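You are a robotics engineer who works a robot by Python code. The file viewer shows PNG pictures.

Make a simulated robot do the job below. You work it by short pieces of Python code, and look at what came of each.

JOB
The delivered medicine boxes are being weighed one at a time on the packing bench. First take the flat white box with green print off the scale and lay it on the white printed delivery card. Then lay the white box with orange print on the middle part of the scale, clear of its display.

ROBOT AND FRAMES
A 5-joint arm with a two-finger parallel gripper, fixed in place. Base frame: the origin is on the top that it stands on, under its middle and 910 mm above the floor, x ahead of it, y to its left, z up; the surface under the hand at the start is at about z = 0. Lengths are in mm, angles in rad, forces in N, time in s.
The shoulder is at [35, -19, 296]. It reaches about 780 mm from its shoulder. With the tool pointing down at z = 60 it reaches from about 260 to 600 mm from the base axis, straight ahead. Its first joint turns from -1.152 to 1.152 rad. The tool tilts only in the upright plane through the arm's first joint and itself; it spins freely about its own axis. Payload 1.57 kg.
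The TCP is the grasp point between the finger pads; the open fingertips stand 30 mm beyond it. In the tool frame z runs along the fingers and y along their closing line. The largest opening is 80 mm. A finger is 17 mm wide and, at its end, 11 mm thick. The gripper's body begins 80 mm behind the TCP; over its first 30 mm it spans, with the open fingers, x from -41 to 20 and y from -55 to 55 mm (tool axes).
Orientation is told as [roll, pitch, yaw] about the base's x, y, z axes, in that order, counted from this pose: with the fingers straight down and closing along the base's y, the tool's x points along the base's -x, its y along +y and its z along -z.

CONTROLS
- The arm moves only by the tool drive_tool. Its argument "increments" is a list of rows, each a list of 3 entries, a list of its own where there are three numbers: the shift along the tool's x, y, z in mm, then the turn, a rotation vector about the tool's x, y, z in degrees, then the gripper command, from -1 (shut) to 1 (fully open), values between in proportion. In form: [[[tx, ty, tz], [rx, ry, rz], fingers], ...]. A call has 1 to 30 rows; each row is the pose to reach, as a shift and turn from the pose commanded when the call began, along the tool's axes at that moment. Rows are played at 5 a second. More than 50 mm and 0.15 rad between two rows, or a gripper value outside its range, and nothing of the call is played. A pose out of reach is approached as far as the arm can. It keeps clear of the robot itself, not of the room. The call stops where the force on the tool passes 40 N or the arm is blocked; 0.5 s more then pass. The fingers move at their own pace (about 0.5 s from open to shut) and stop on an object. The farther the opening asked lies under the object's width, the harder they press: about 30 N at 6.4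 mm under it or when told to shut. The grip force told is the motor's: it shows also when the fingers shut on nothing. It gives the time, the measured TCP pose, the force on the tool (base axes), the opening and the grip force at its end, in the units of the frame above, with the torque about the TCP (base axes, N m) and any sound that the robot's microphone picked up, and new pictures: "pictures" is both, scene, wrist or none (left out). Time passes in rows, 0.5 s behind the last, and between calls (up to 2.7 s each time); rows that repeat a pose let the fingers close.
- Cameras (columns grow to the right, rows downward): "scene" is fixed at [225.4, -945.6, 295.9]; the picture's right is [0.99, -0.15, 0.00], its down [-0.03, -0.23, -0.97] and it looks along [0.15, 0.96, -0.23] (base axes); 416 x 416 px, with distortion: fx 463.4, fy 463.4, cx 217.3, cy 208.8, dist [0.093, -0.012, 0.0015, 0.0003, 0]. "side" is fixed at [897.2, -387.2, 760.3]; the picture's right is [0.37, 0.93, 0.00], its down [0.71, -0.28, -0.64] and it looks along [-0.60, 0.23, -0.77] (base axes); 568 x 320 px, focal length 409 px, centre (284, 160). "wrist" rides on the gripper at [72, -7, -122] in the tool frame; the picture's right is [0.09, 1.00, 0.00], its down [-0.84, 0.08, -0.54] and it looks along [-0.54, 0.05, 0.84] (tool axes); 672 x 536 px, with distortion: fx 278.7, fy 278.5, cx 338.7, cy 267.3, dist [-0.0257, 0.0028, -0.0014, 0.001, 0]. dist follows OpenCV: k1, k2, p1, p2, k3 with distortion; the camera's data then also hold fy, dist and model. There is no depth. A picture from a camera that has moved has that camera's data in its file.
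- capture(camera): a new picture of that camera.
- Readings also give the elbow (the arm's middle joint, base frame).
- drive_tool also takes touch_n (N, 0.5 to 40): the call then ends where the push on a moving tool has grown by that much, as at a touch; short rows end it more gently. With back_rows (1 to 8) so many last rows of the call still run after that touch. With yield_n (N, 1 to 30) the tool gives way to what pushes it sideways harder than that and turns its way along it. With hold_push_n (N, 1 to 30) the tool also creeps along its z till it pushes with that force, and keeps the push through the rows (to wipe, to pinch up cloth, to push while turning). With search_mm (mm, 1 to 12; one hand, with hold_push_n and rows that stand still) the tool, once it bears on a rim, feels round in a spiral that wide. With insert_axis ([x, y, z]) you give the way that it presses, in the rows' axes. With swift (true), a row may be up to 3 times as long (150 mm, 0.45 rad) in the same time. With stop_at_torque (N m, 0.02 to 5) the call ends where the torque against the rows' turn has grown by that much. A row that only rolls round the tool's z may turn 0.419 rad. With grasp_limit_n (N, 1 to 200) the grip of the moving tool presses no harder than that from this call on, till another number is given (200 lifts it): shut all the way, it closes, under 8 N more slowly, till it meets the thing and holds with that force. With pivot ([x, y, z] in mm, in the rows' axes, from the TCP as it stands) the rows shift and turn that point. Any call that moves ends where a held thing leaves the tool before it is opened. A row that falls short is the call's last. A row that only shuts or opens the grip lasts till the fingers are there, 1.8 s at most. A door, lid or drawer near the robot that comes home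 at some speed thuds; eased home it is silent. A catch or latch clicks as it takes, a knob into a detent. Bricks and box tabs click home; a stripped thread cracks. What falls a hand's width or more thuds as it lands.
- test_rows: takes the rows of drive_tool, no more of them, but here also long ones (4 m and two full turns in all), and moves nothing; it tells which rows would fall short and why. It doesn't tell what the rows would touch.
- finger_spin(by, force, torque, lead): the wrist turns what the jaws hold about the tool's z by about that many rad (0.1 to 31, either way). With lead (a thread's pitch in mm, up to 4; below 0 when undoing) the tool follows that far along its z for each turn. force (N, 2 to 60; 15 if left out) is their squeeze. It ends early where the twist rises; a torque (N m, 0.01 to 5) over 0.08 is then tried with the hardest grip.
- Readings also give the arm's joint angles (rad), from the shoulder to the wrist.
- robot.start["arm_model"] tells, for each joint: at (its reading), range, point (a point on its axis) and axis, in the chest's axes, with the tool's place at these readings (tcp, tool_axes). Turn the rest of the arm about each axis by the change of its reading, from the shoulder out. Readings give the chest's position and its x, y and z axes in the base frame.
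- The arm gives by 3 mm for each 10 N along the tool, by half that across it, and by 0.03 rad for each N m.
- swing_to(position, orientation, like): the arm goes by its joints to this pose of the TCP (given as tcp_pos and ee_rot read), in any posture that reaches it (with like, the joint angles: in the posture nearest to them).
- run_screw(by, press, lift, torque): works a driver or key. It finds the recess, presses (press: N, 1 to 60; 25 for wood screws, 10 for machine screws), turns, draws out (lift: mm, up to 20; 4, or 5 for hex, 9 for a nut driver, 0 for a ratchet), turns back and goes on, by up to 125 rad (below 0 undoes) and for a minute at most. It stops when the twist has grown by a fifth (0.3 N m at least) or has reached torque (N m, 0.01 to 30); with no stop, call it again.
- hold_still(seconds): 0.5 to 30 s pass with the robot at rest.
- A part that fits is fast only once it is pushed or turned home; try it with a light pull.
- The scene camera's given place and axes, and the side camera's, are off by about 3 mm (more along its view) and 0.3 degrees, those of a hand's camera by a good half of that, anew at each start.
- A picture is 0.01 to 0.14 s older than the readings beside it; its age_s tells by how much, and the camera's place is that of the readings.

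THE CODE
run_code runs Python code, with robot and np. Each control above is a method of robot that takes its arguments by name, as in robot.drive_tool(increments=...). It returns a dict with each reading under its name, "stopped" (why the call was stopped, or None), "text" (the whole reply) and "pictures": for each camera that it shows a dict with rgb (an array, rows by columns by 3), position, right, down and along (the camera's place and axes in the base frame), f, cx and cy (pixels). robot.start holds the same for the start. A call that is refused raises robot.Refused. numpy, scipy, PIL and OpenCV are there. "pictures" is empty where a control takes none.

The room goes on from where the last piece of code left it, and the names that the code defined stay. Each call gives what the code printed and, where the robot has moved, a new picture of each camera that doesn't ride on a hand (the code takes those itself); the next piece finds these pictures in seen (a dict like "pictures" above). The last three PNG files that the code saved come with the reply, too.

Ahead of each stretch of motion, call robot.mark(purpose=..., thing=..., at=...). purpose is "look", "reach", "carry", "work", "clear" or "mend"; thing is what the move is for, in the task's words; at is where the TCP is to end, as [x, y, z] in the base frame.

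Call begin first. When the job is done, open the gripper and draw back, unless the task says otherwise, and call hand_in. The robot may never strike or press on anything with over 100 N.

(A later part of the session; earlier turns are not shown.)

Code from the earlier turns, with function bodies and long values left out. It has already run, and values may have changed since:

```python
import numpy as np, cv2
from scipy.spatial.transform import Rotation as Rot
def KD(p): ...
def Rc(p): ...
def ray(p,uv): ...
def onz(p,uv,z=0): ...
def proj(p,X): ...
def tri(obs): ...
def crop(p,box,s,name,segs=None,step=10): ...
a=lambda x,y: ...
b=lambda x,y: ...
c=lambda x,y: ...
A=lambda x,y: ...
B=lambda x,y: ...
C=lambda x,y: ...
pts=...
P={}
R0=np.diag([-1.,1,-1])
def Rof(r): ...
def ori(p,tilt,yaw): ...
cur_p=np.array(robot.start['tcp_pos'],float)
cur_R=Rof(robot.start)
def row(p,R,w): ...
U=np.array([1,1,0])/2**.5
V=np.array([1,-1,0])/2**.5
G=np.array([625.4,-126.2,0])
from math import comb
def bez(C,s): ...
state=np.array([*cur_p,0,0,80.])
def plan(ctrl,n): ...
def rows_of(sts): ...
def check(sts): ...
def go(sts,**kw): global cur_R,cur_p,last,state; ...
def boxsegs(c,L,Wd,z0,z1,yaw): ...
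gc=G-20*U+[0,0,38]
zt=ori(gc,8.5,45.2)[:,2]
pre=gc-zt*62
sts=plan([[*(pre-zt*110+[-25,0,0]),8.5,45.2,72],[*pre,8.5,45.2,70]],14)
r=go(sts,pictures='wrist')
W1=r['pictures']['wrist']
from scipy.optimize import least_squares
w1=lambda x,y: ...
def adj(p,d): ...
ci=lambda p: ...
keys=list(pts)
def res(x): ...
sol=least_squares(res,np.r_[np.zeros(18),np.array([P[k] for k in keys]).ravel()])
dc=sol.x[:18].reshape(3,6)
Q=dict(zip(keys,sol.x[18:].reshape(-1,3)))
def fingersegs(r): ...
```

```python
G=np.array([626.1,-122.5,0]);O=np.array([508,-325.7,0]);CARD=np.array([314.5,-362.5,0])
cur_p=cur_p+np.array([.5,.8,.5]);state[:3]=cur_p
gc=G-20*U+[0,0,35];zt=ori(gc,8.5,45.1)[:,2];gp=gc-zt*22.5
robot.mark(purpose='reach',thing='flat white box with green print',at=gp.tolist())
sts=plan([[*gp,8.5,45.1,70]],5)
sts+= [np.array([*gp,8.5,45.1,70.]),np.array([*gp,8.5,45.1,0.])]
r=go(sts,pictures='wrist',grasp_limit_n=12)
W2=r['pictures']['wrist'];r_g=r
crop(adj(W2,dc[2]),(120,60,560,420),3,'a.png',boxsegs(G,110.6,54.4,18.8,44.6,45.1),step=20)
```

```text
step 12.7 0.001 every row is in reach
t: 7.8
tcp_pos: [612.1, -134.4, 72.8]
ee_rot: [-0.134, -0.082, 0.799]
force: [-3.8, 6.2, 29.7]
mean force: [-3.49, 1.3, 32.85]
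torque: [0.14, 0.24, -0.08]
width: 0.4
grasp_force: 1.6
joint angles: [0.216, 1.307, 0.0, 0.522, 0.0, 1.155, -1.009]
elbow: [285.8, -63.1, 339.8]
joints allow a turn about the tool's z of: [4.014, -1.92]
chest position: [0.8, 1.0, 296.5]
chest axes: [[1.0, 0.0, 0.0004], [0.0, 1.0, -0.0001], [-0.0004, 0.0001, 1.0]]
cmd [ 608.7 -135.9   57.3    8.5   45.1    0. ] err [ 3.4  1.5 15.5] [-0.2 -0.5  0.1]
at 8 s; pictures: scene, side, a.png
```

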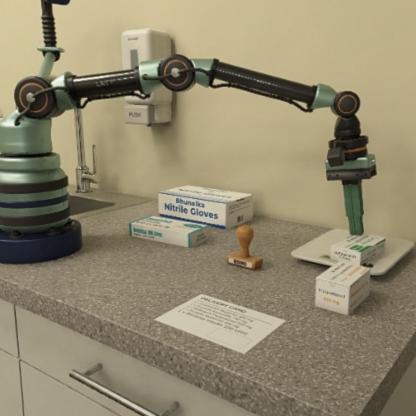

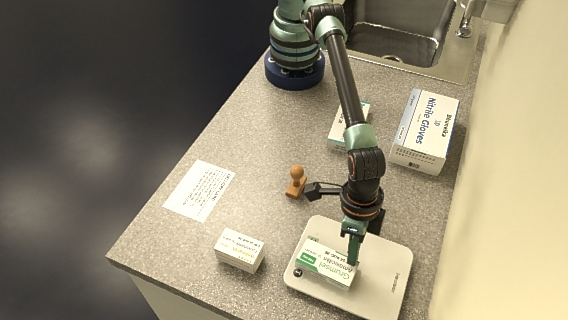

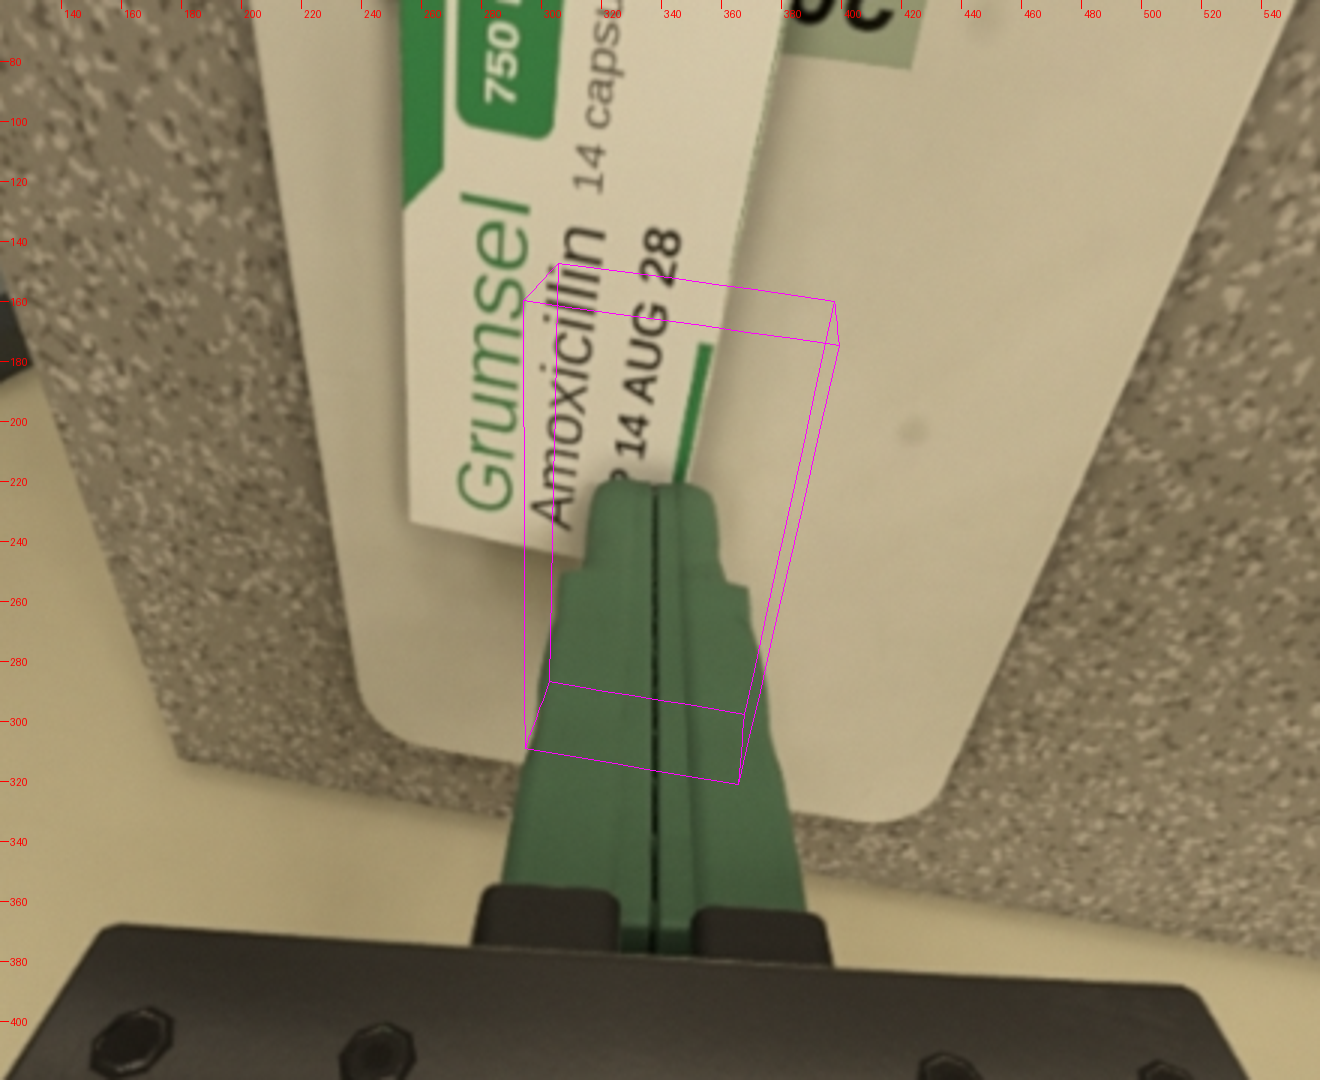

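```python
print(last['stopped'])
S2,D2,W2a=adj(seen['scene'],dc[0]),adj(seen['side'],dc[1]),adj(W2,dc[2])
g4=onz(W2a,(120+410/3-.5,60+520/3-.5),44.6);e=onz(W2a,(120+401/3-.5,60+0/3-.5),44.6)
yaw=np.degrees(np.arctan2(*(g4-e)[[1,0]]));print(g4,e,yaw)
u=np.array([np.cos(np.radians(yaw)),np.sin(np.radians(yaw)),0]);v=np.array([u[1],-u[0],0])
G2=g4-55.3*u-27.2*v;print(G2,(G2-G)@U,(G2-G)@V)
sg=boxsegs(G2,110.6,54.4,18.8,44.6,yaw)+boxsegs(O,85.2,49.7,0,44.6,45.2)
crop(S2,(280,200,416,325),8,'a.png',sg)
crop(D2,(205,205,425,320),6,'b.png',sg)
crop(W2a,(0,0,672,420),2,'c.png',sg,step=40)
```

```text
None
[ 657.6 -164.1   44.6] [ 590.7 -222.6   44.6] 41.168087658570805
[ 598.  -180.    44.6] -60.52776197380647 20.84933931237728
at 8 s; pictures: a.png, b.png, c.png
```

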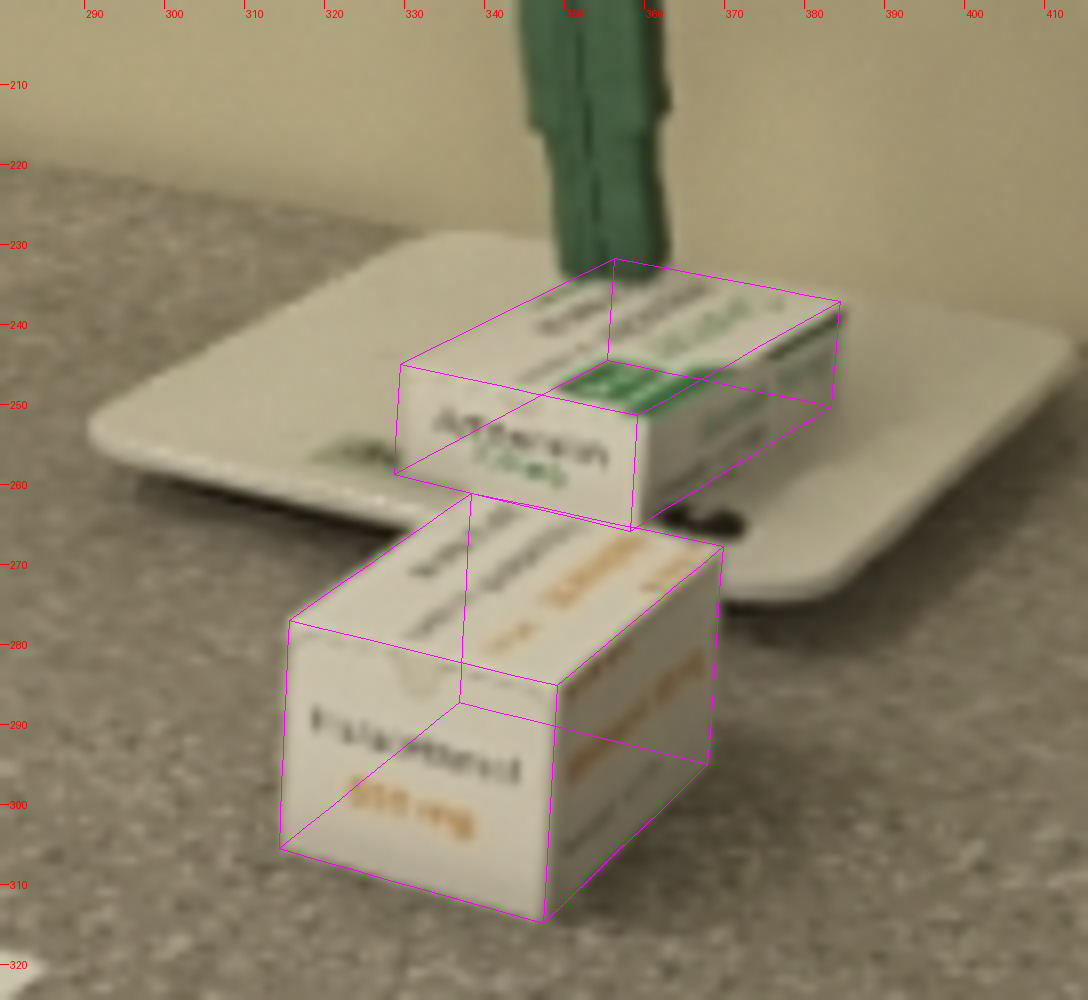

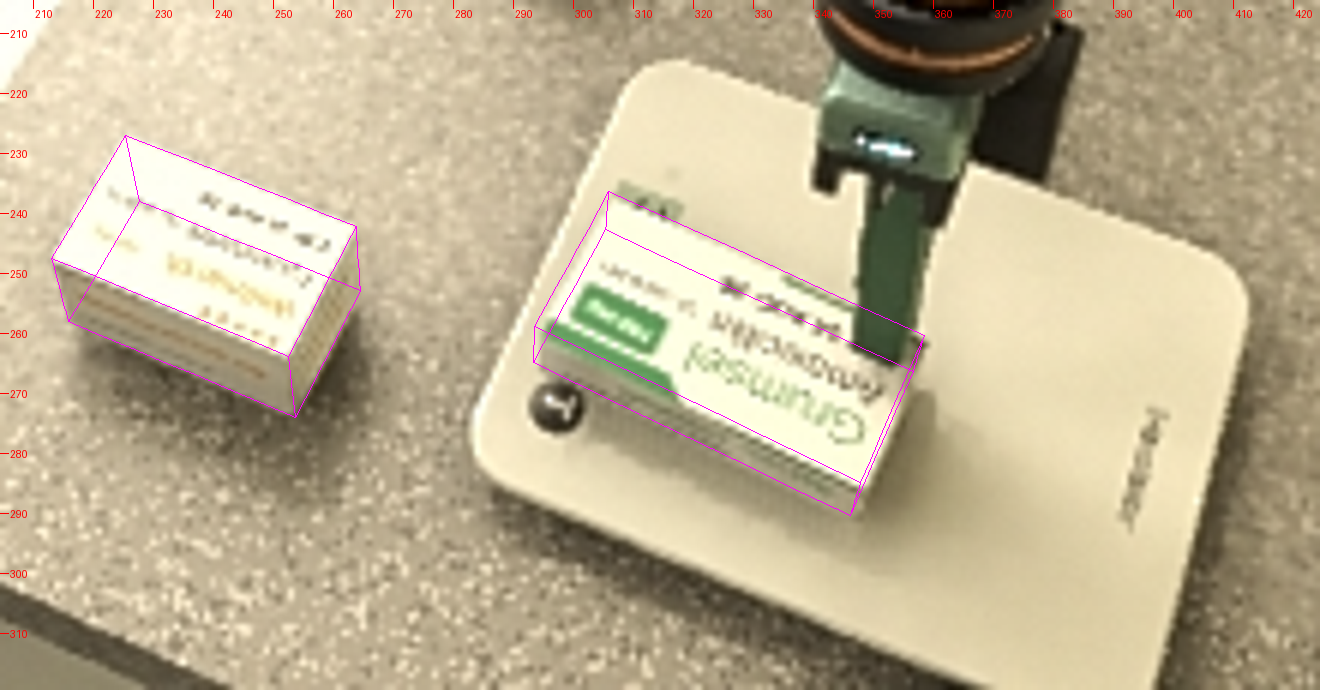

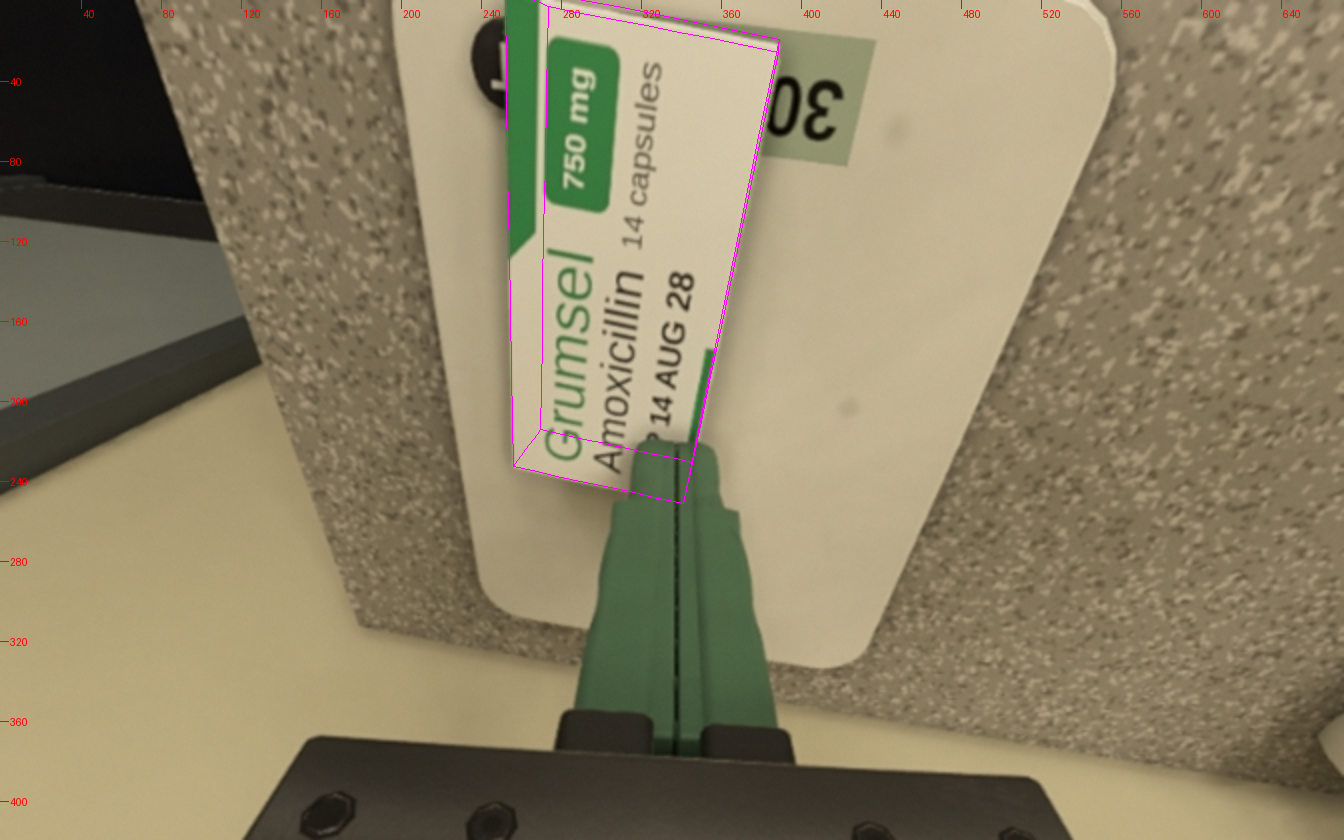

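```python
G2[2]=0;yawg=yaw;ug=u;vg=v
gc=G2-6*ug+[0,0,35];zt=ori(gc,7.5,yawg)[:,2];gp=gc-zt*22.5;pre=gc-zt*58
robot.mark(purpose='mend',thing='flat white box with green print',at=pre.tolist())
sts=[np.array(s,float) for s in [
 [609,-135.5,70,8.5,45.1,0],[608,-136,86,8.5,45.1,0],[604,-142,97,8.4,44.7,0],[599,-156,101,8.1,43.5,45],[592,-171,100,7.8,42.2,74],[588,-179,96,7.6,41.4,74],[*pre,7.5,yawg,74]]]
r=go(sts,pictures='wrist')
W3=adj(r['pictures']['wrist'],dc[2])
crop(W3,(120,60,560,420),3,'a.png',boxsegs(G2,110.6,54.4,18.8,44.6,yawg),step=20)
```

```text
step 16.6 0.024 every row is in reach
t: 9.7
tcp_pos: [586.1, -183.2, 92.2]
ee_rot: [-0.117, -0.07, 0.729]
force: [-0.6, 0.0, -0.1]
torque: [-0.01, 0.0, 0.02]
width: 74.3
grasp_force: 0.1
joint angles: [0.302, 1.194, 0.0, 0.667, 0.0, 1.145, -1.028]
elbow: [275.0, -84.8, 370.4]
joints allow a turn about the tool's z of: [4.014, -1.92]
chest position: [0.9, 1.0, 296.5]
chest axes: [[1.0, 0.0, 0.0], [0.0, 1.0, 0.0], [0.0, 0.0, 1.0]]
cmd [ 586.3 -181.8   92.5    7.5   41.2   74. ] err [-0.2 -1.4 -0.3] [-0.1 -0.3  0.1]
at 10 s; pictures: scene, side, a.png
```

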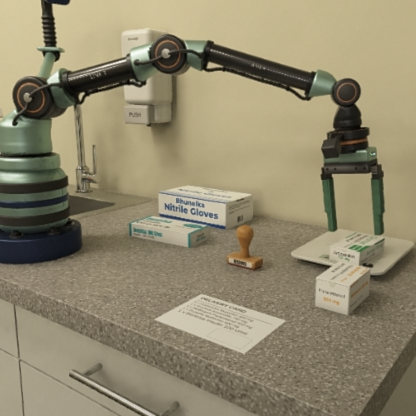

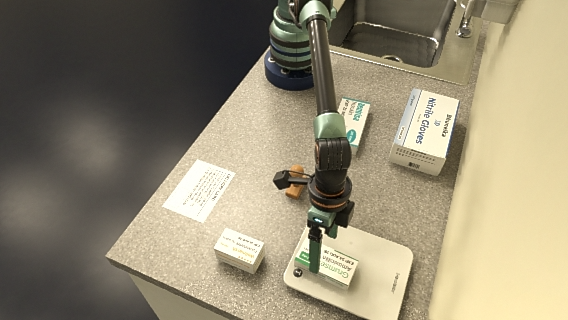

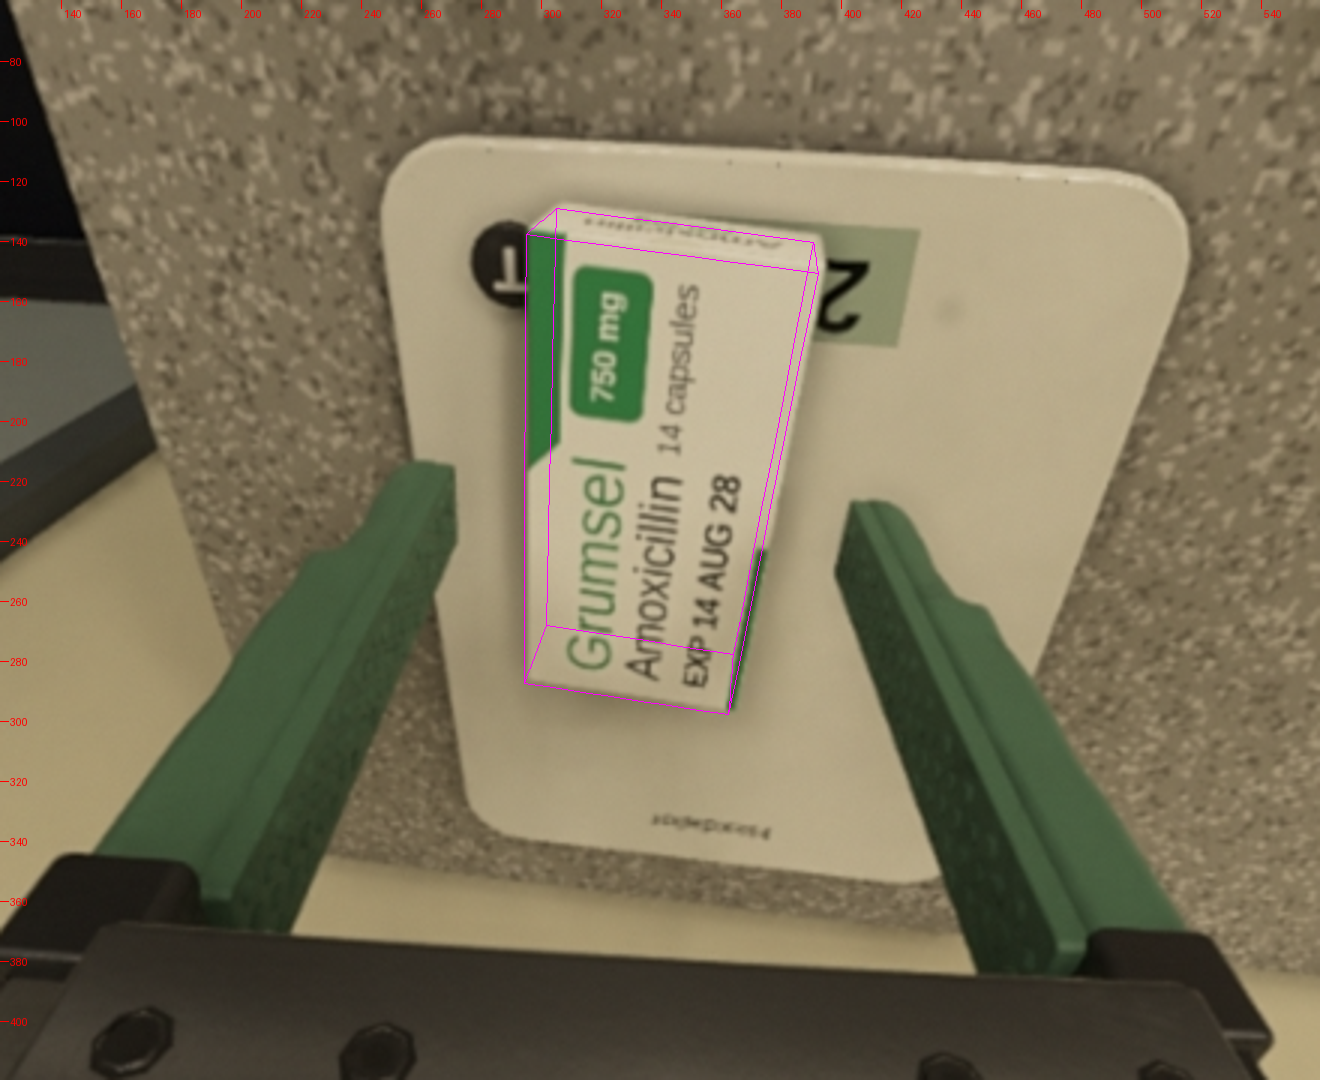

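```python
def topview(p,c,L,Wd,z,yaw):
    u=np.array([np.cos(np.radians(yaw)),np.sin(np.radians(yaw)),0]);v=np.array([u[1],-u[0],0])
    I,J=np.meshgrid(np.arange(-L/2,L/2),np.arange(-Wd/2,Wd/2),indexing='ij')
    X=np.array([c[0],c[1],z])+I[...,None]*u+J[...,None]*v
    q=proj(p,X.reshape(-1,3)).reshape(*I.shape,2).astype(np.float32)
    return cv2.GaussianBlur(cv2.remap(p['rgb'],q[...,0],q[...,1],cv2.INTER_LINEAR),(0,0),1)
def still(pref,pnew,c,L,Wd,z,yaw):
    t=topview(pref,c,L-6,Wd-6,z,yaw);im=topview(pnew,c,L+14,Wd+14,z,yaw)
    m=cv2.matchTemplate(im,t,cv2.TM_CCOEFF_NORMED);ij=np.array(np.unravel_index(m.argmax(),m.shape))-10
    print('match',round(float(m.max()),2),ij);return m.max()>.6 and abs(ij).max()<=4
robot.mark(purpose='reach',thing='flat white box with green print',at=gp.tolist())
gp=gp+[0,.7,0]
r=go(plan([[*gp,7.5,yawg,74]],4),pictures='wrist',touch_n=5)
W4=adj(r['pictures']['wrist'],dc[2])
if r['stopped'] is None and still(W3,W4,G2,110,54,44.6,yawg):
    r=go([np.array([*gp,7.5,yawg,0.])],pictures='wrist',grasp_limit_n=12);r_g=r
    W4=adj(r['pictures']['wrist'],dc[2])
crop(W4,(120,40,560,400),3,'a.png',boxsegs(G2,110.6,54.4,18.8,44.6,yawg),step=20)
```

```text
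step 12.2 0.0 every row is in reach
t: 11.4
tcp_pos: [591.9, -183.6, 56.1]
ee_rot: [-0.117, -0.072, 0.729]
force: [-0.1, -0.1, 1.2]
torque: [0.06, 0.01, -0.02]
width: 74.3
grasp_force: 0.1
joint angles: [0.3, 1.306, 0.0, 0.581, 0.0, 1.119, -1.026]
elbow: [283.4, -85.1, 341.6]
joints allow a turn about the tool's z of: [4.014, -1.92]
chest position: [0.9, 1.0, 296.5]
chest axes: [[1.0, 0.0, 0.0], [0.0, 1.0, 0.0], [0.0, 0.0, 1.0]]
cmd [ 590.7 -182.4   57.3    7.5   41.2   74. ] err [ 1.2 -1.2 -1.2] [-0.1 -0.4  0.1]
match 0.97 [2 1]
step 0.0 0.0 every row is in reach
t: 13.0
tcp_pos: [592.1, -183.5, 56.4]
ee_rot: [-0.115, -0.07, 0.728]
force: [0.8, -0.1, 0.4]
mean force: [-0.03, 0.05, 0.21]
torque: [0.02, 0.0, 0.01]
width: 55.4
grasp_force: 9.3
joint angles: [0.3, 1.309, 0.0, 0.571, 0.0, 1.126, -1.026]
elbow: [280.7, -88.5, 340.6]
joints allow a turn about the tool's z of: [4.014, -1.92]
chest position: [0.9, 1.0, 296.5]
chest axes: [[1.0, 0.0, 0.0], [0.0, 1.0, 0.0], [0.0, 0.0, 1.0]]
cmd [ 590.7 -182.4   57.3    7.5   41.2    0. ] err [ 1.4 -1.1 -0.9] [-0.1 -0.2  0.1]
at 13 s; pictures: scene, side, a.png
```

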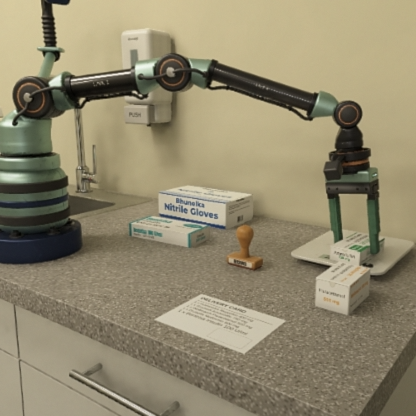

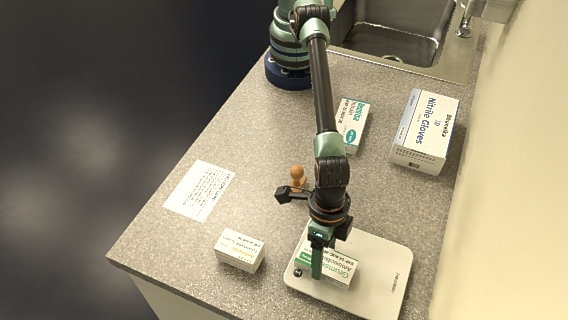

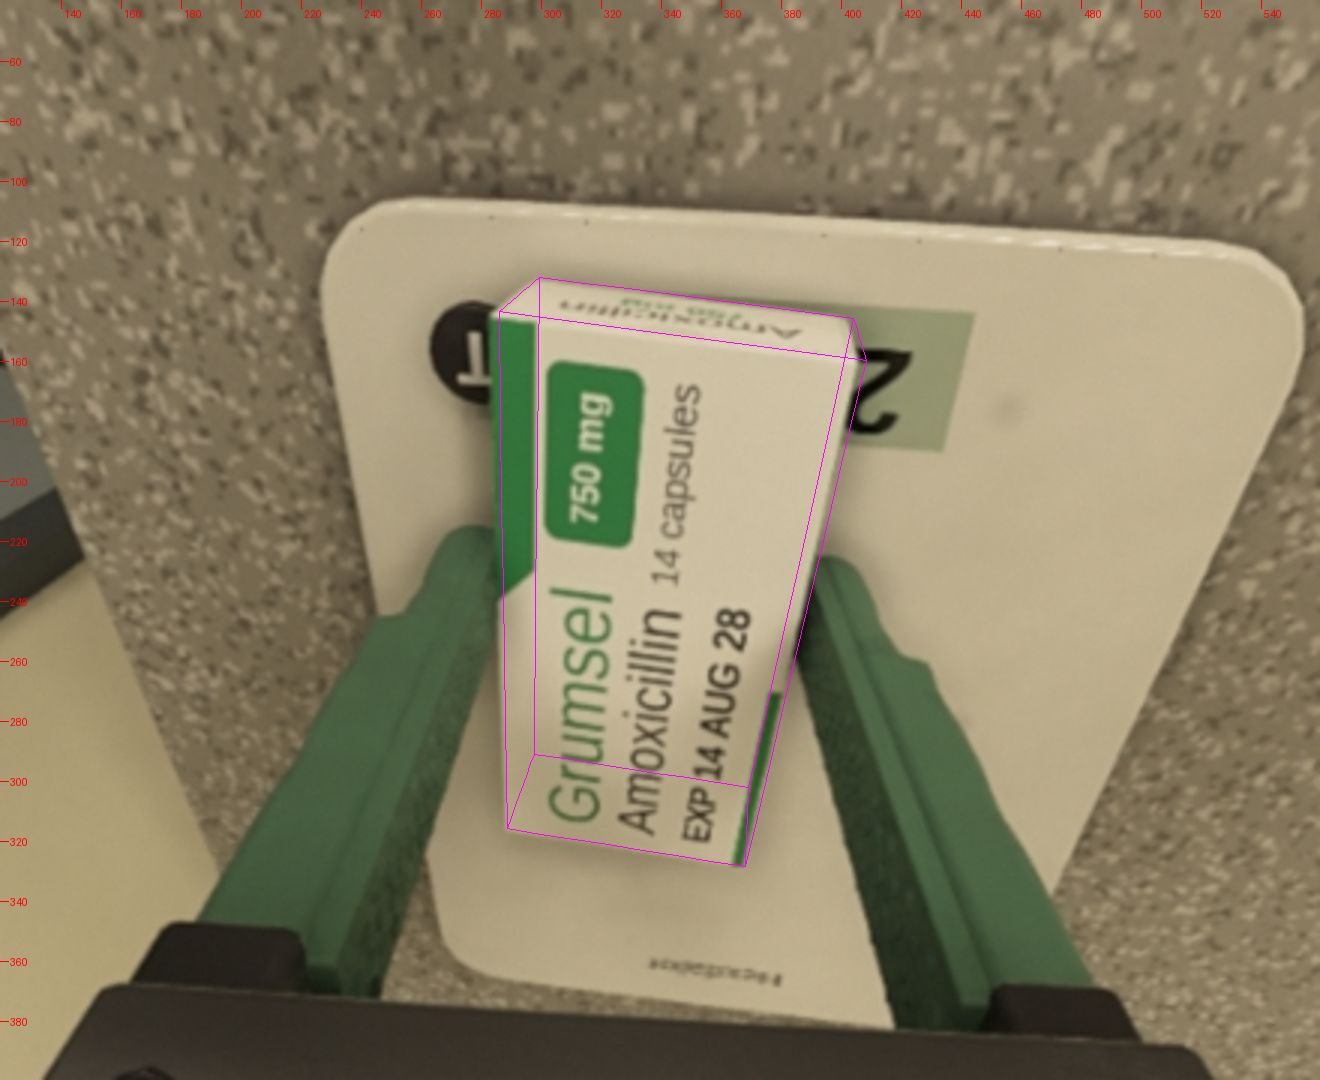

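```python
Rg=Rof(r_g);offg=Rg.T@(G2+[0,0,31.7]-np.array(r_g['tcp_pos']));print(offg)
Rp=ori(CARD,4,-45.1);pl=CARD+[0,0,13.3]-Rp@offg;print(pl)
robot.mark(purpose='carry',thing='flat white box with green print',at=pl.tolist())
s0=state.copy()
sts=plan([[s0[0]-12,s0[1]+3,175,7.5,yawg,0],[pl[0]+10,pl[1]+8,165,4,-45.1,0],[pl[0],pl[1],pl[2]+20,4,-45.1,0]],17)
print(np.array(sts))
r=go(sts,pictures='wrist')
W5=adj(r['pictures']['wrist'],dc[2])
def moved(sg,r0,r1):
    M=Rof(r1)@Rof(r0).T
    return [tuple(M@(x-np.array(r0['tcp_pos']))+np.array(r1['tcp_pos']) for x in s) for s in sg]
sg=moved(boxsegs(G2,110.6,54.4,18.8,44.6,yawg),r_g,r)+boxsegs(CARD,149,104.3,0,.3,-45.1)
crop(W5,(120,40,560,400),3,'a.png',sg,step=20)
crop(adj(robot.capture(camera='scene')['pictures']['scene'],dc[0]),(145,240,295,365),8,'b.png',sg)
```

```text
[-5.   1.5 25.1]
[ 308.8 -358.7   38. ]
[[ 590.3 -182.4   60.8    7.5   41.1    0. ]
 [ 588.3 -182.8   70.3    7.5   40.8    0. ]
 [ 583.  -185.    83.8    7.4   39.5    0. ]
 [ 572.5 -190.5   99.3    7.3   36.6    0. ]
 [ 555.4 -200.2  114.6    7.1   31.5    0. ]
 [ 531.3 -214.7  127.6    6.8   24.1    0. ]
 [ 501.2 -233.3  137.     6.4   14.6    0. ]
 [ 466.9 -255.   141.6    6.     3.7    0. ]
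 [ 431.1 -277.9  141.     5.5   -7.7    0. ]
 [ 396.9 -300.1  135.3    5.1  -18.5    0. ]
 [ 367.  -319.7  125.3    4.7  -28.     0. ]
 [ 343.1 -335.5  112.     4.4  -35.4    0. ]
 [ 326.3 -346.7   97.2    4.2  -40.5    0. ]
 [ 316.1 -353.6   82.5    4.1  -43.4    0. ]
 [ 311.  -357.1   69.9    4.   -44.7    0. ]
 [ 309.1 -358.4   61.2    4.   -45.1    0. ]
 [ 308.8 -358.7   58.     4.   -45.1    0. ]]
step 42.5 0.199 every row is in reach
Traceback (most recent call last):
  File "code11", line 8, in <module>
    r=go(sts,pictures='wrist')
  File "code5", line 23, in go
    assert check(sts)
           ~~~~~^^^^^
AssertionError
at 13 s; pictures: scene, side
```

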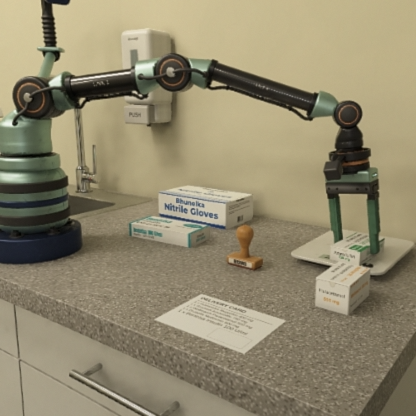

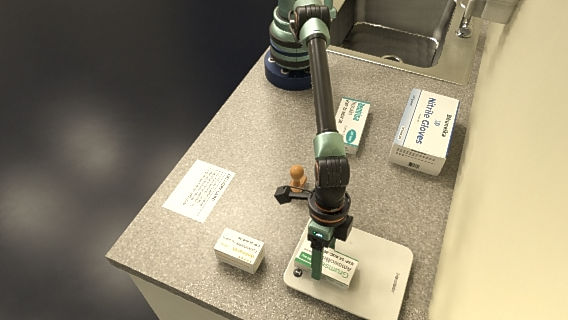

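```python
sts=plan([[s0[0]-12,s0[1]+3,175,7.5,yawg-26,0],[pl[0]+10,pl[1]+8,165,4,-45.1+26,0],[pl[0],pl[1],pl[2]+20,4,-45.1,0]],18)
r=go(sts,pictures='wrist')
W5=adj(r['pictures']['wrist'],dc[2])
def moved(sg,r0,r1):
    M=Rof(r1)@Rof(r0).T
    return [tuple(M@(x-np.array(r0['tcp_pos']))+np.array(r1['tcp_pos']) for x in s) for s in sg]
sg=moved(boxsegs(G2,110.6,54.4,18.8,44.6,yawg),r_g,r)+boxsegs(CARD,149,104.3,0,.3,-45.1)
crop(W5,(120,40,560,400),3,'a.png',sg,step=20)
crop(adj(robot.capture(camera='scene')['pictures']['scene'],dc[0]),(145,240,295,365),8,'b.png',sg)
```

```text
step 39.9 0.131 every row is in reach
t: 16.9
tcp_pos: [310.1, -359.8, 56.8]
ee_rot: [-0.006, -0.067, -0.786]
force: [0.2, 0.7, 0.2]
torque: [-0.01, 0.02, -0.01]
width: 55.4
grasp_force: 10.1
joint angles: [0.86, 0.738, 0.0, 1.625, 0.0, 0.71, -0.073]
elbow: [152.3, -178.5, 468.7]
joints allow a turn about the tool's z of: [2.967, -2.793]
chest position: [0.9, 1.0, 296.5]
chest axes: [[1.0, 0.0, 0.0], [0.0, 1.0, 0.0], [0.0, 0.0, 1.0]]
cmd [ 308.8 -358.7   58.     4.   -45.1    0. ] err [ 1.3 -1.1 -1.2] [0.1 0.1 0. ]
at 17 s; pictures: scene, side, a.png, b.png
```

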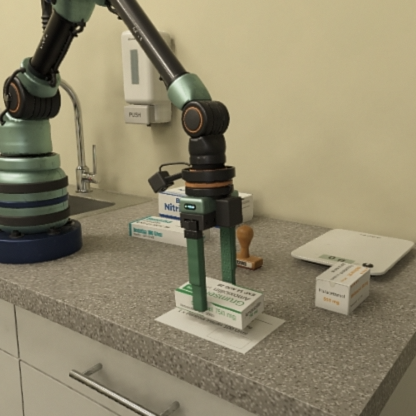

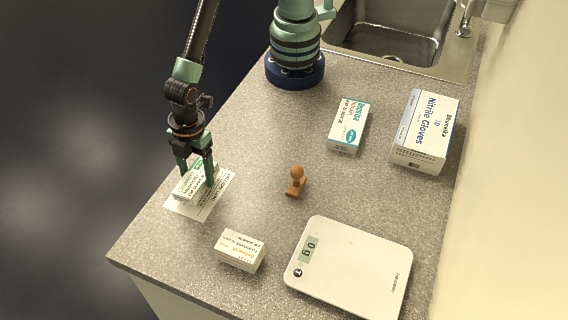

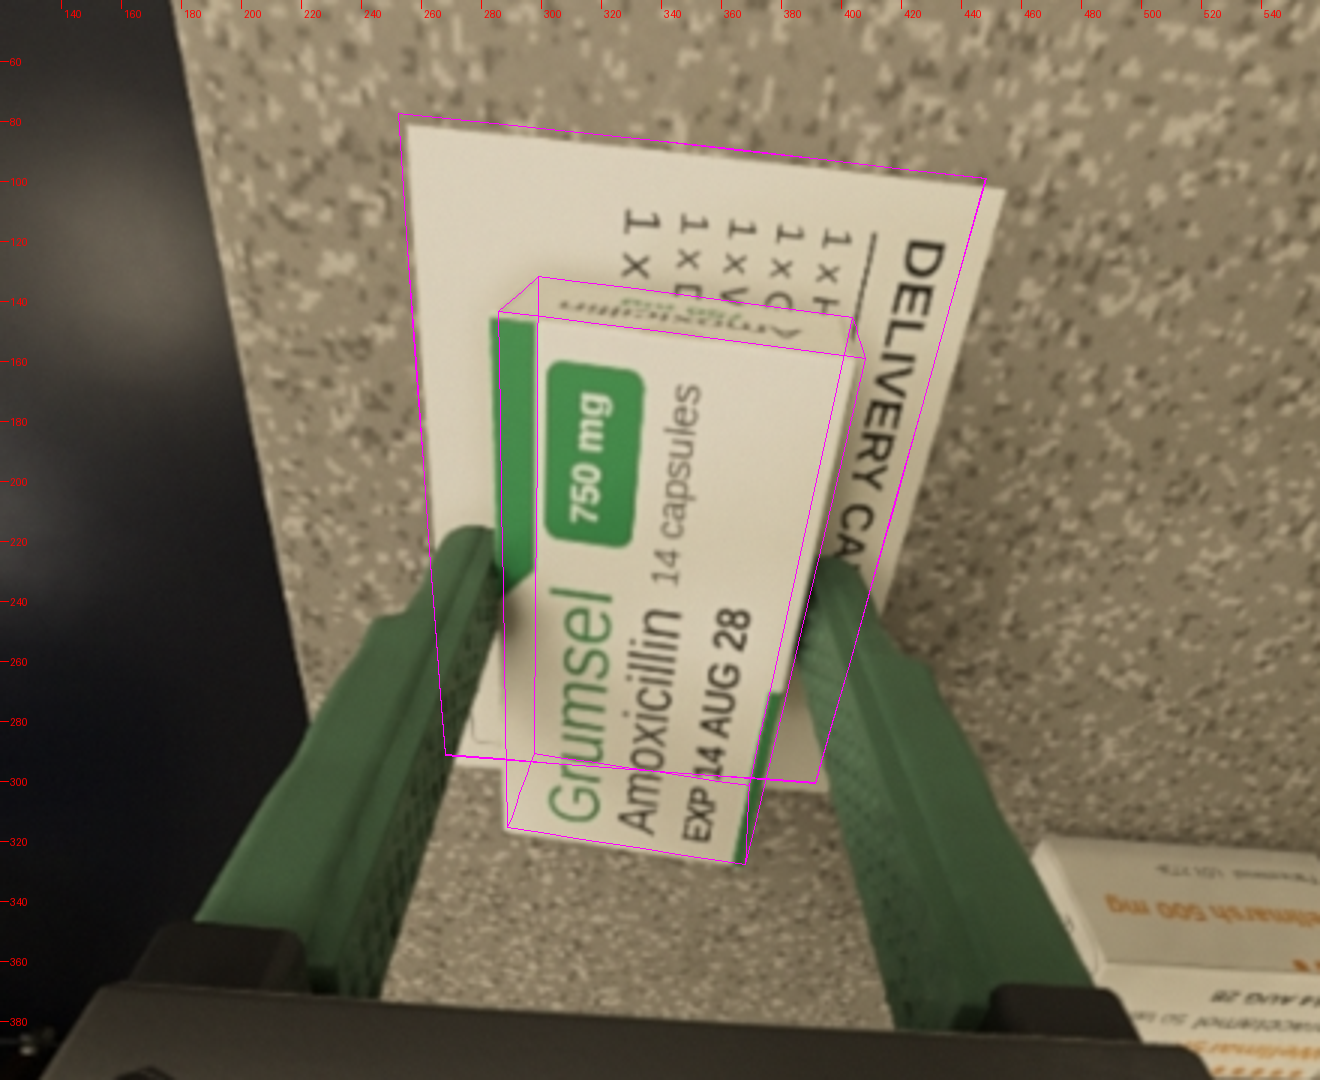

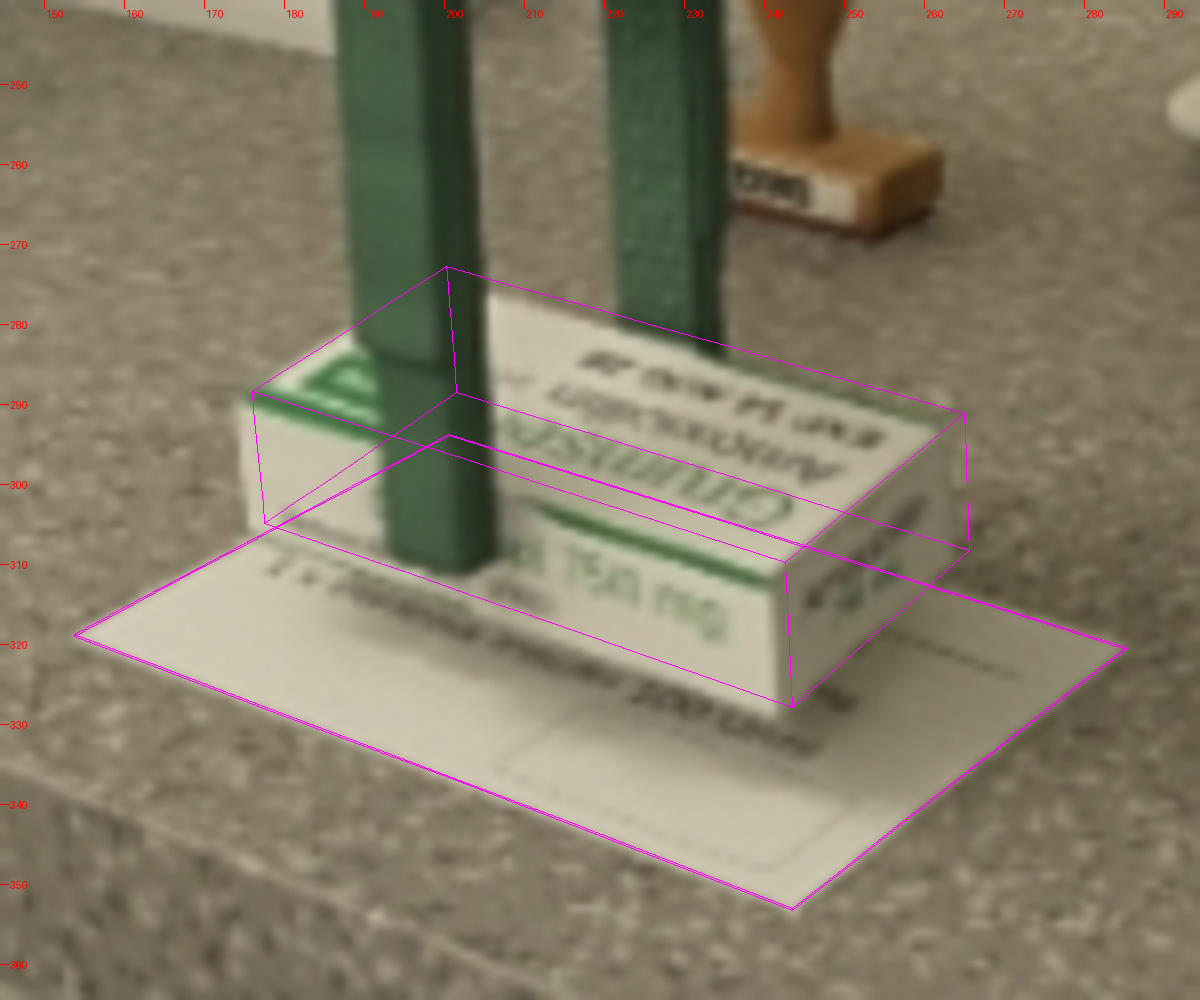

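```python
pl2=pl+3*U+[0,0,1.0]
robot.mark(purpose='carry',thing='flat white box with green print',at=pl2.tolist())
s0=state.copy();e=np.array([*pl2,4,-45.1,0])
sts=[]
for f in (.25,.5,.72,.88,1):
    s=s0+(e-s0)*f;s[:2]=(s0+(e-s0)*min(1,f*1.6))[:2];sts.append(s)
r=go(sts,pictures='both',touch_n=4)
sg=boxsegs(CARD,149,104.3,0,.3,-45.1)
crop(adj(r['pictures']['wrist'],dc[2]),(120,40,560,400),2,'a.png',sg,step=20)
crop(adj(r['pictures']['scene'],dc[0]),(145,240,295,365),6,'b.png',sg)
```

```text
step 4.9 0.0 every row is in reach
t: 18.5
tcp_pos: [310.6, -357.5, 41.5]
ee_rot: [-0.006, -0.067, -0.786]
force: [0.4, 0.0, -0.3]
torque: [0.0, 0.01, 0.02]
width: 55.2
grasp_force: 9.1
joint angles: [0.853, 0.775, 0.0, 1.623, 0.0, 0.674, -0.066]
elbow: [157.4, -179.8, 462.8]
joints allow a turn about the tool's z of: [2.967, -2.793]
chest position: [0.9, 1.0, 296.5]
chest axes: [[1.0, 0.0, 0.0], [0.0, 1.0, 0.0], [0.0, 0.0, 1.0]]
stopped in row 5: the force on the tool changed by as much as was asked; the commanded pose now lies on the row's line, as far along as the tool got
cmd [ 310.9 -356.6   39.     4.   -45.1    0. ] err [-0.3 -0.9  2.5] [0.1 0.2 0. ]
at 18 s; pictures: scene, side, a.png, b.png
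```

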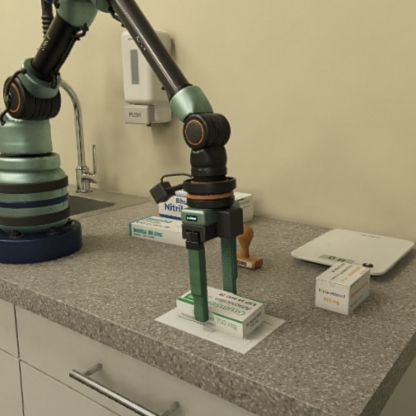

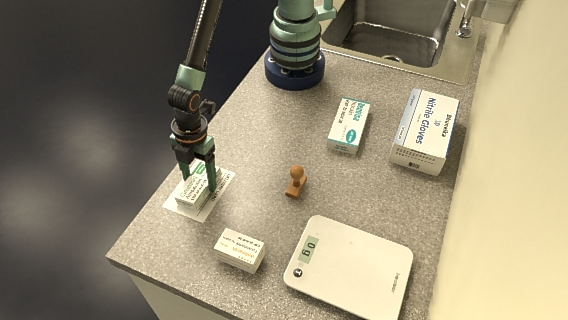

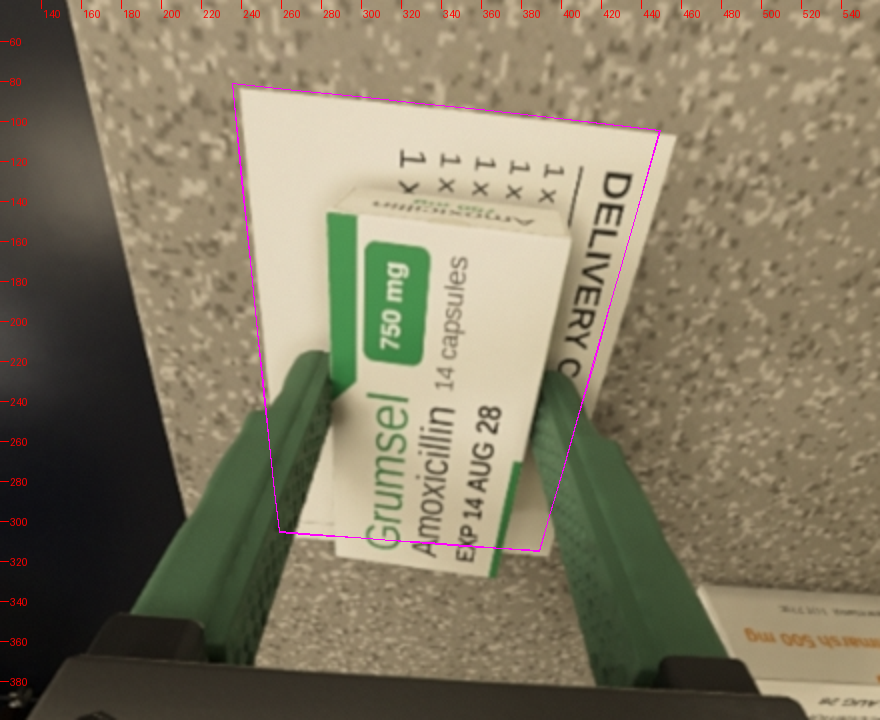

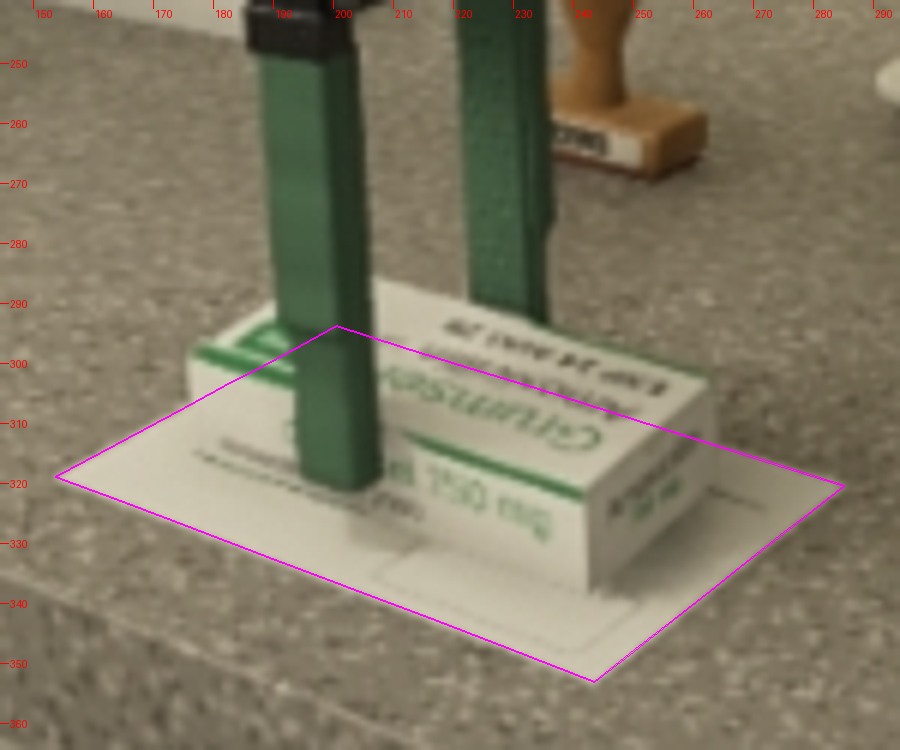

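```python
cur_p[2]=41.3;state[:3]=cur_p;s0=state.copy()
yawo=45.2
oc=O-10*U+[0,0,32];zo=ori(oc,7,yawo)[:,2];op=oc-zo*20;opre=oc-zo*66
robot.mark(purpose='clear',thing='flat white box with green print',at=[s0[0]-1,s0[1]+1,75])
sts=[np.array([*s0[:5],62]),np.array([*s0[:5],72]),np.array([s0[0],s0[1],44,4,-45.1,72]),np.array([s0[0]-.5,s0[1]+.5,56,4,-45.1,72]),np.array([s0[0]-1,s0[1]+1,75,4,-45.1,72])]
r=go(sts)
assert r['width']>68
s0=state.copy()
robot.mark(purpose='reach',thing='white box with orange print',at=op.tolist())
sts=plan([[s0[0]+25,s0[1]+5,140,5,-15,72],[opre[0]-25,opre[1]+2,150,7,16,72],[*opre,7,yawo,72]],17)
r=go(sts,pictures='wrist')
W6=adj(r['pictures']['wrist'],dc[2])
crop(W6,(120,40,560,400),3,'a.png',boxsegs(O,85.2,49.7,0,44.6,yawo),step=20)
```

```text
step 19.0 0.0 every row is in reach
t: 20.4
tcp_pos: [309.2, -357.7, 77.4]
ee_rot: [-0.005, -0.07, -0.787]
force: [-0.4, -0.4, -0.4]
torque: [-0.01, 0.01, 0.0]
width: 72.2
grasp_force: 0.0
joint angles: [0.855, 0.681, 0.0, 1.644, 0.0, 0.749, -0.068]
elbow: [147.2, -166.1, 483.7]
joints allow a turn about the tool's z of: [2.967, -2.793]
chest position: [0.9, 1.0, 296.5]
chest axes: [[1.0, 0.0, 0.0], [0.0, 1.0, 0.0], [0.0, 0.0, 1.0]]
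cmd [ 309.9 -355.6   75.     4.   -45.1   72. ] err [-0.7 -2.1  2.4] [-0. -0. -0.]
step 21.4 0.14 every row is in reach
t: 24.2
tcp_pos: [494.8, -328.3, 97.9]
ee_rot: [-0.121, -0.024, 0.788]
force: [0.6, -0.4, 0.5]
torque: [0.0, -0.02, 0.01]
width: 72.2
grasp_force: 0.0
joint angles: [0.585, 1.066, 0.0, 0.88, 0.0, 1.072, -1.374]
elbow: [231.9, -151.9, 395.2]
joints allow a turn about the tool's z of: [4.363, -1.571]
chest position: [0.9, 1.0, 296.5]
chest axes: [[1.0, 0.0, 0.0], [0.0, 1.0, 0.0], [0.0, 0.0, 1.0]]
cmd [ 494.2 -328.3   97.5    7.    45.2   72. ] err [0.6 0.  0.4] [-0.  -0.1 -0.2]
at 24 s; pictures: scene, side, a.png
```

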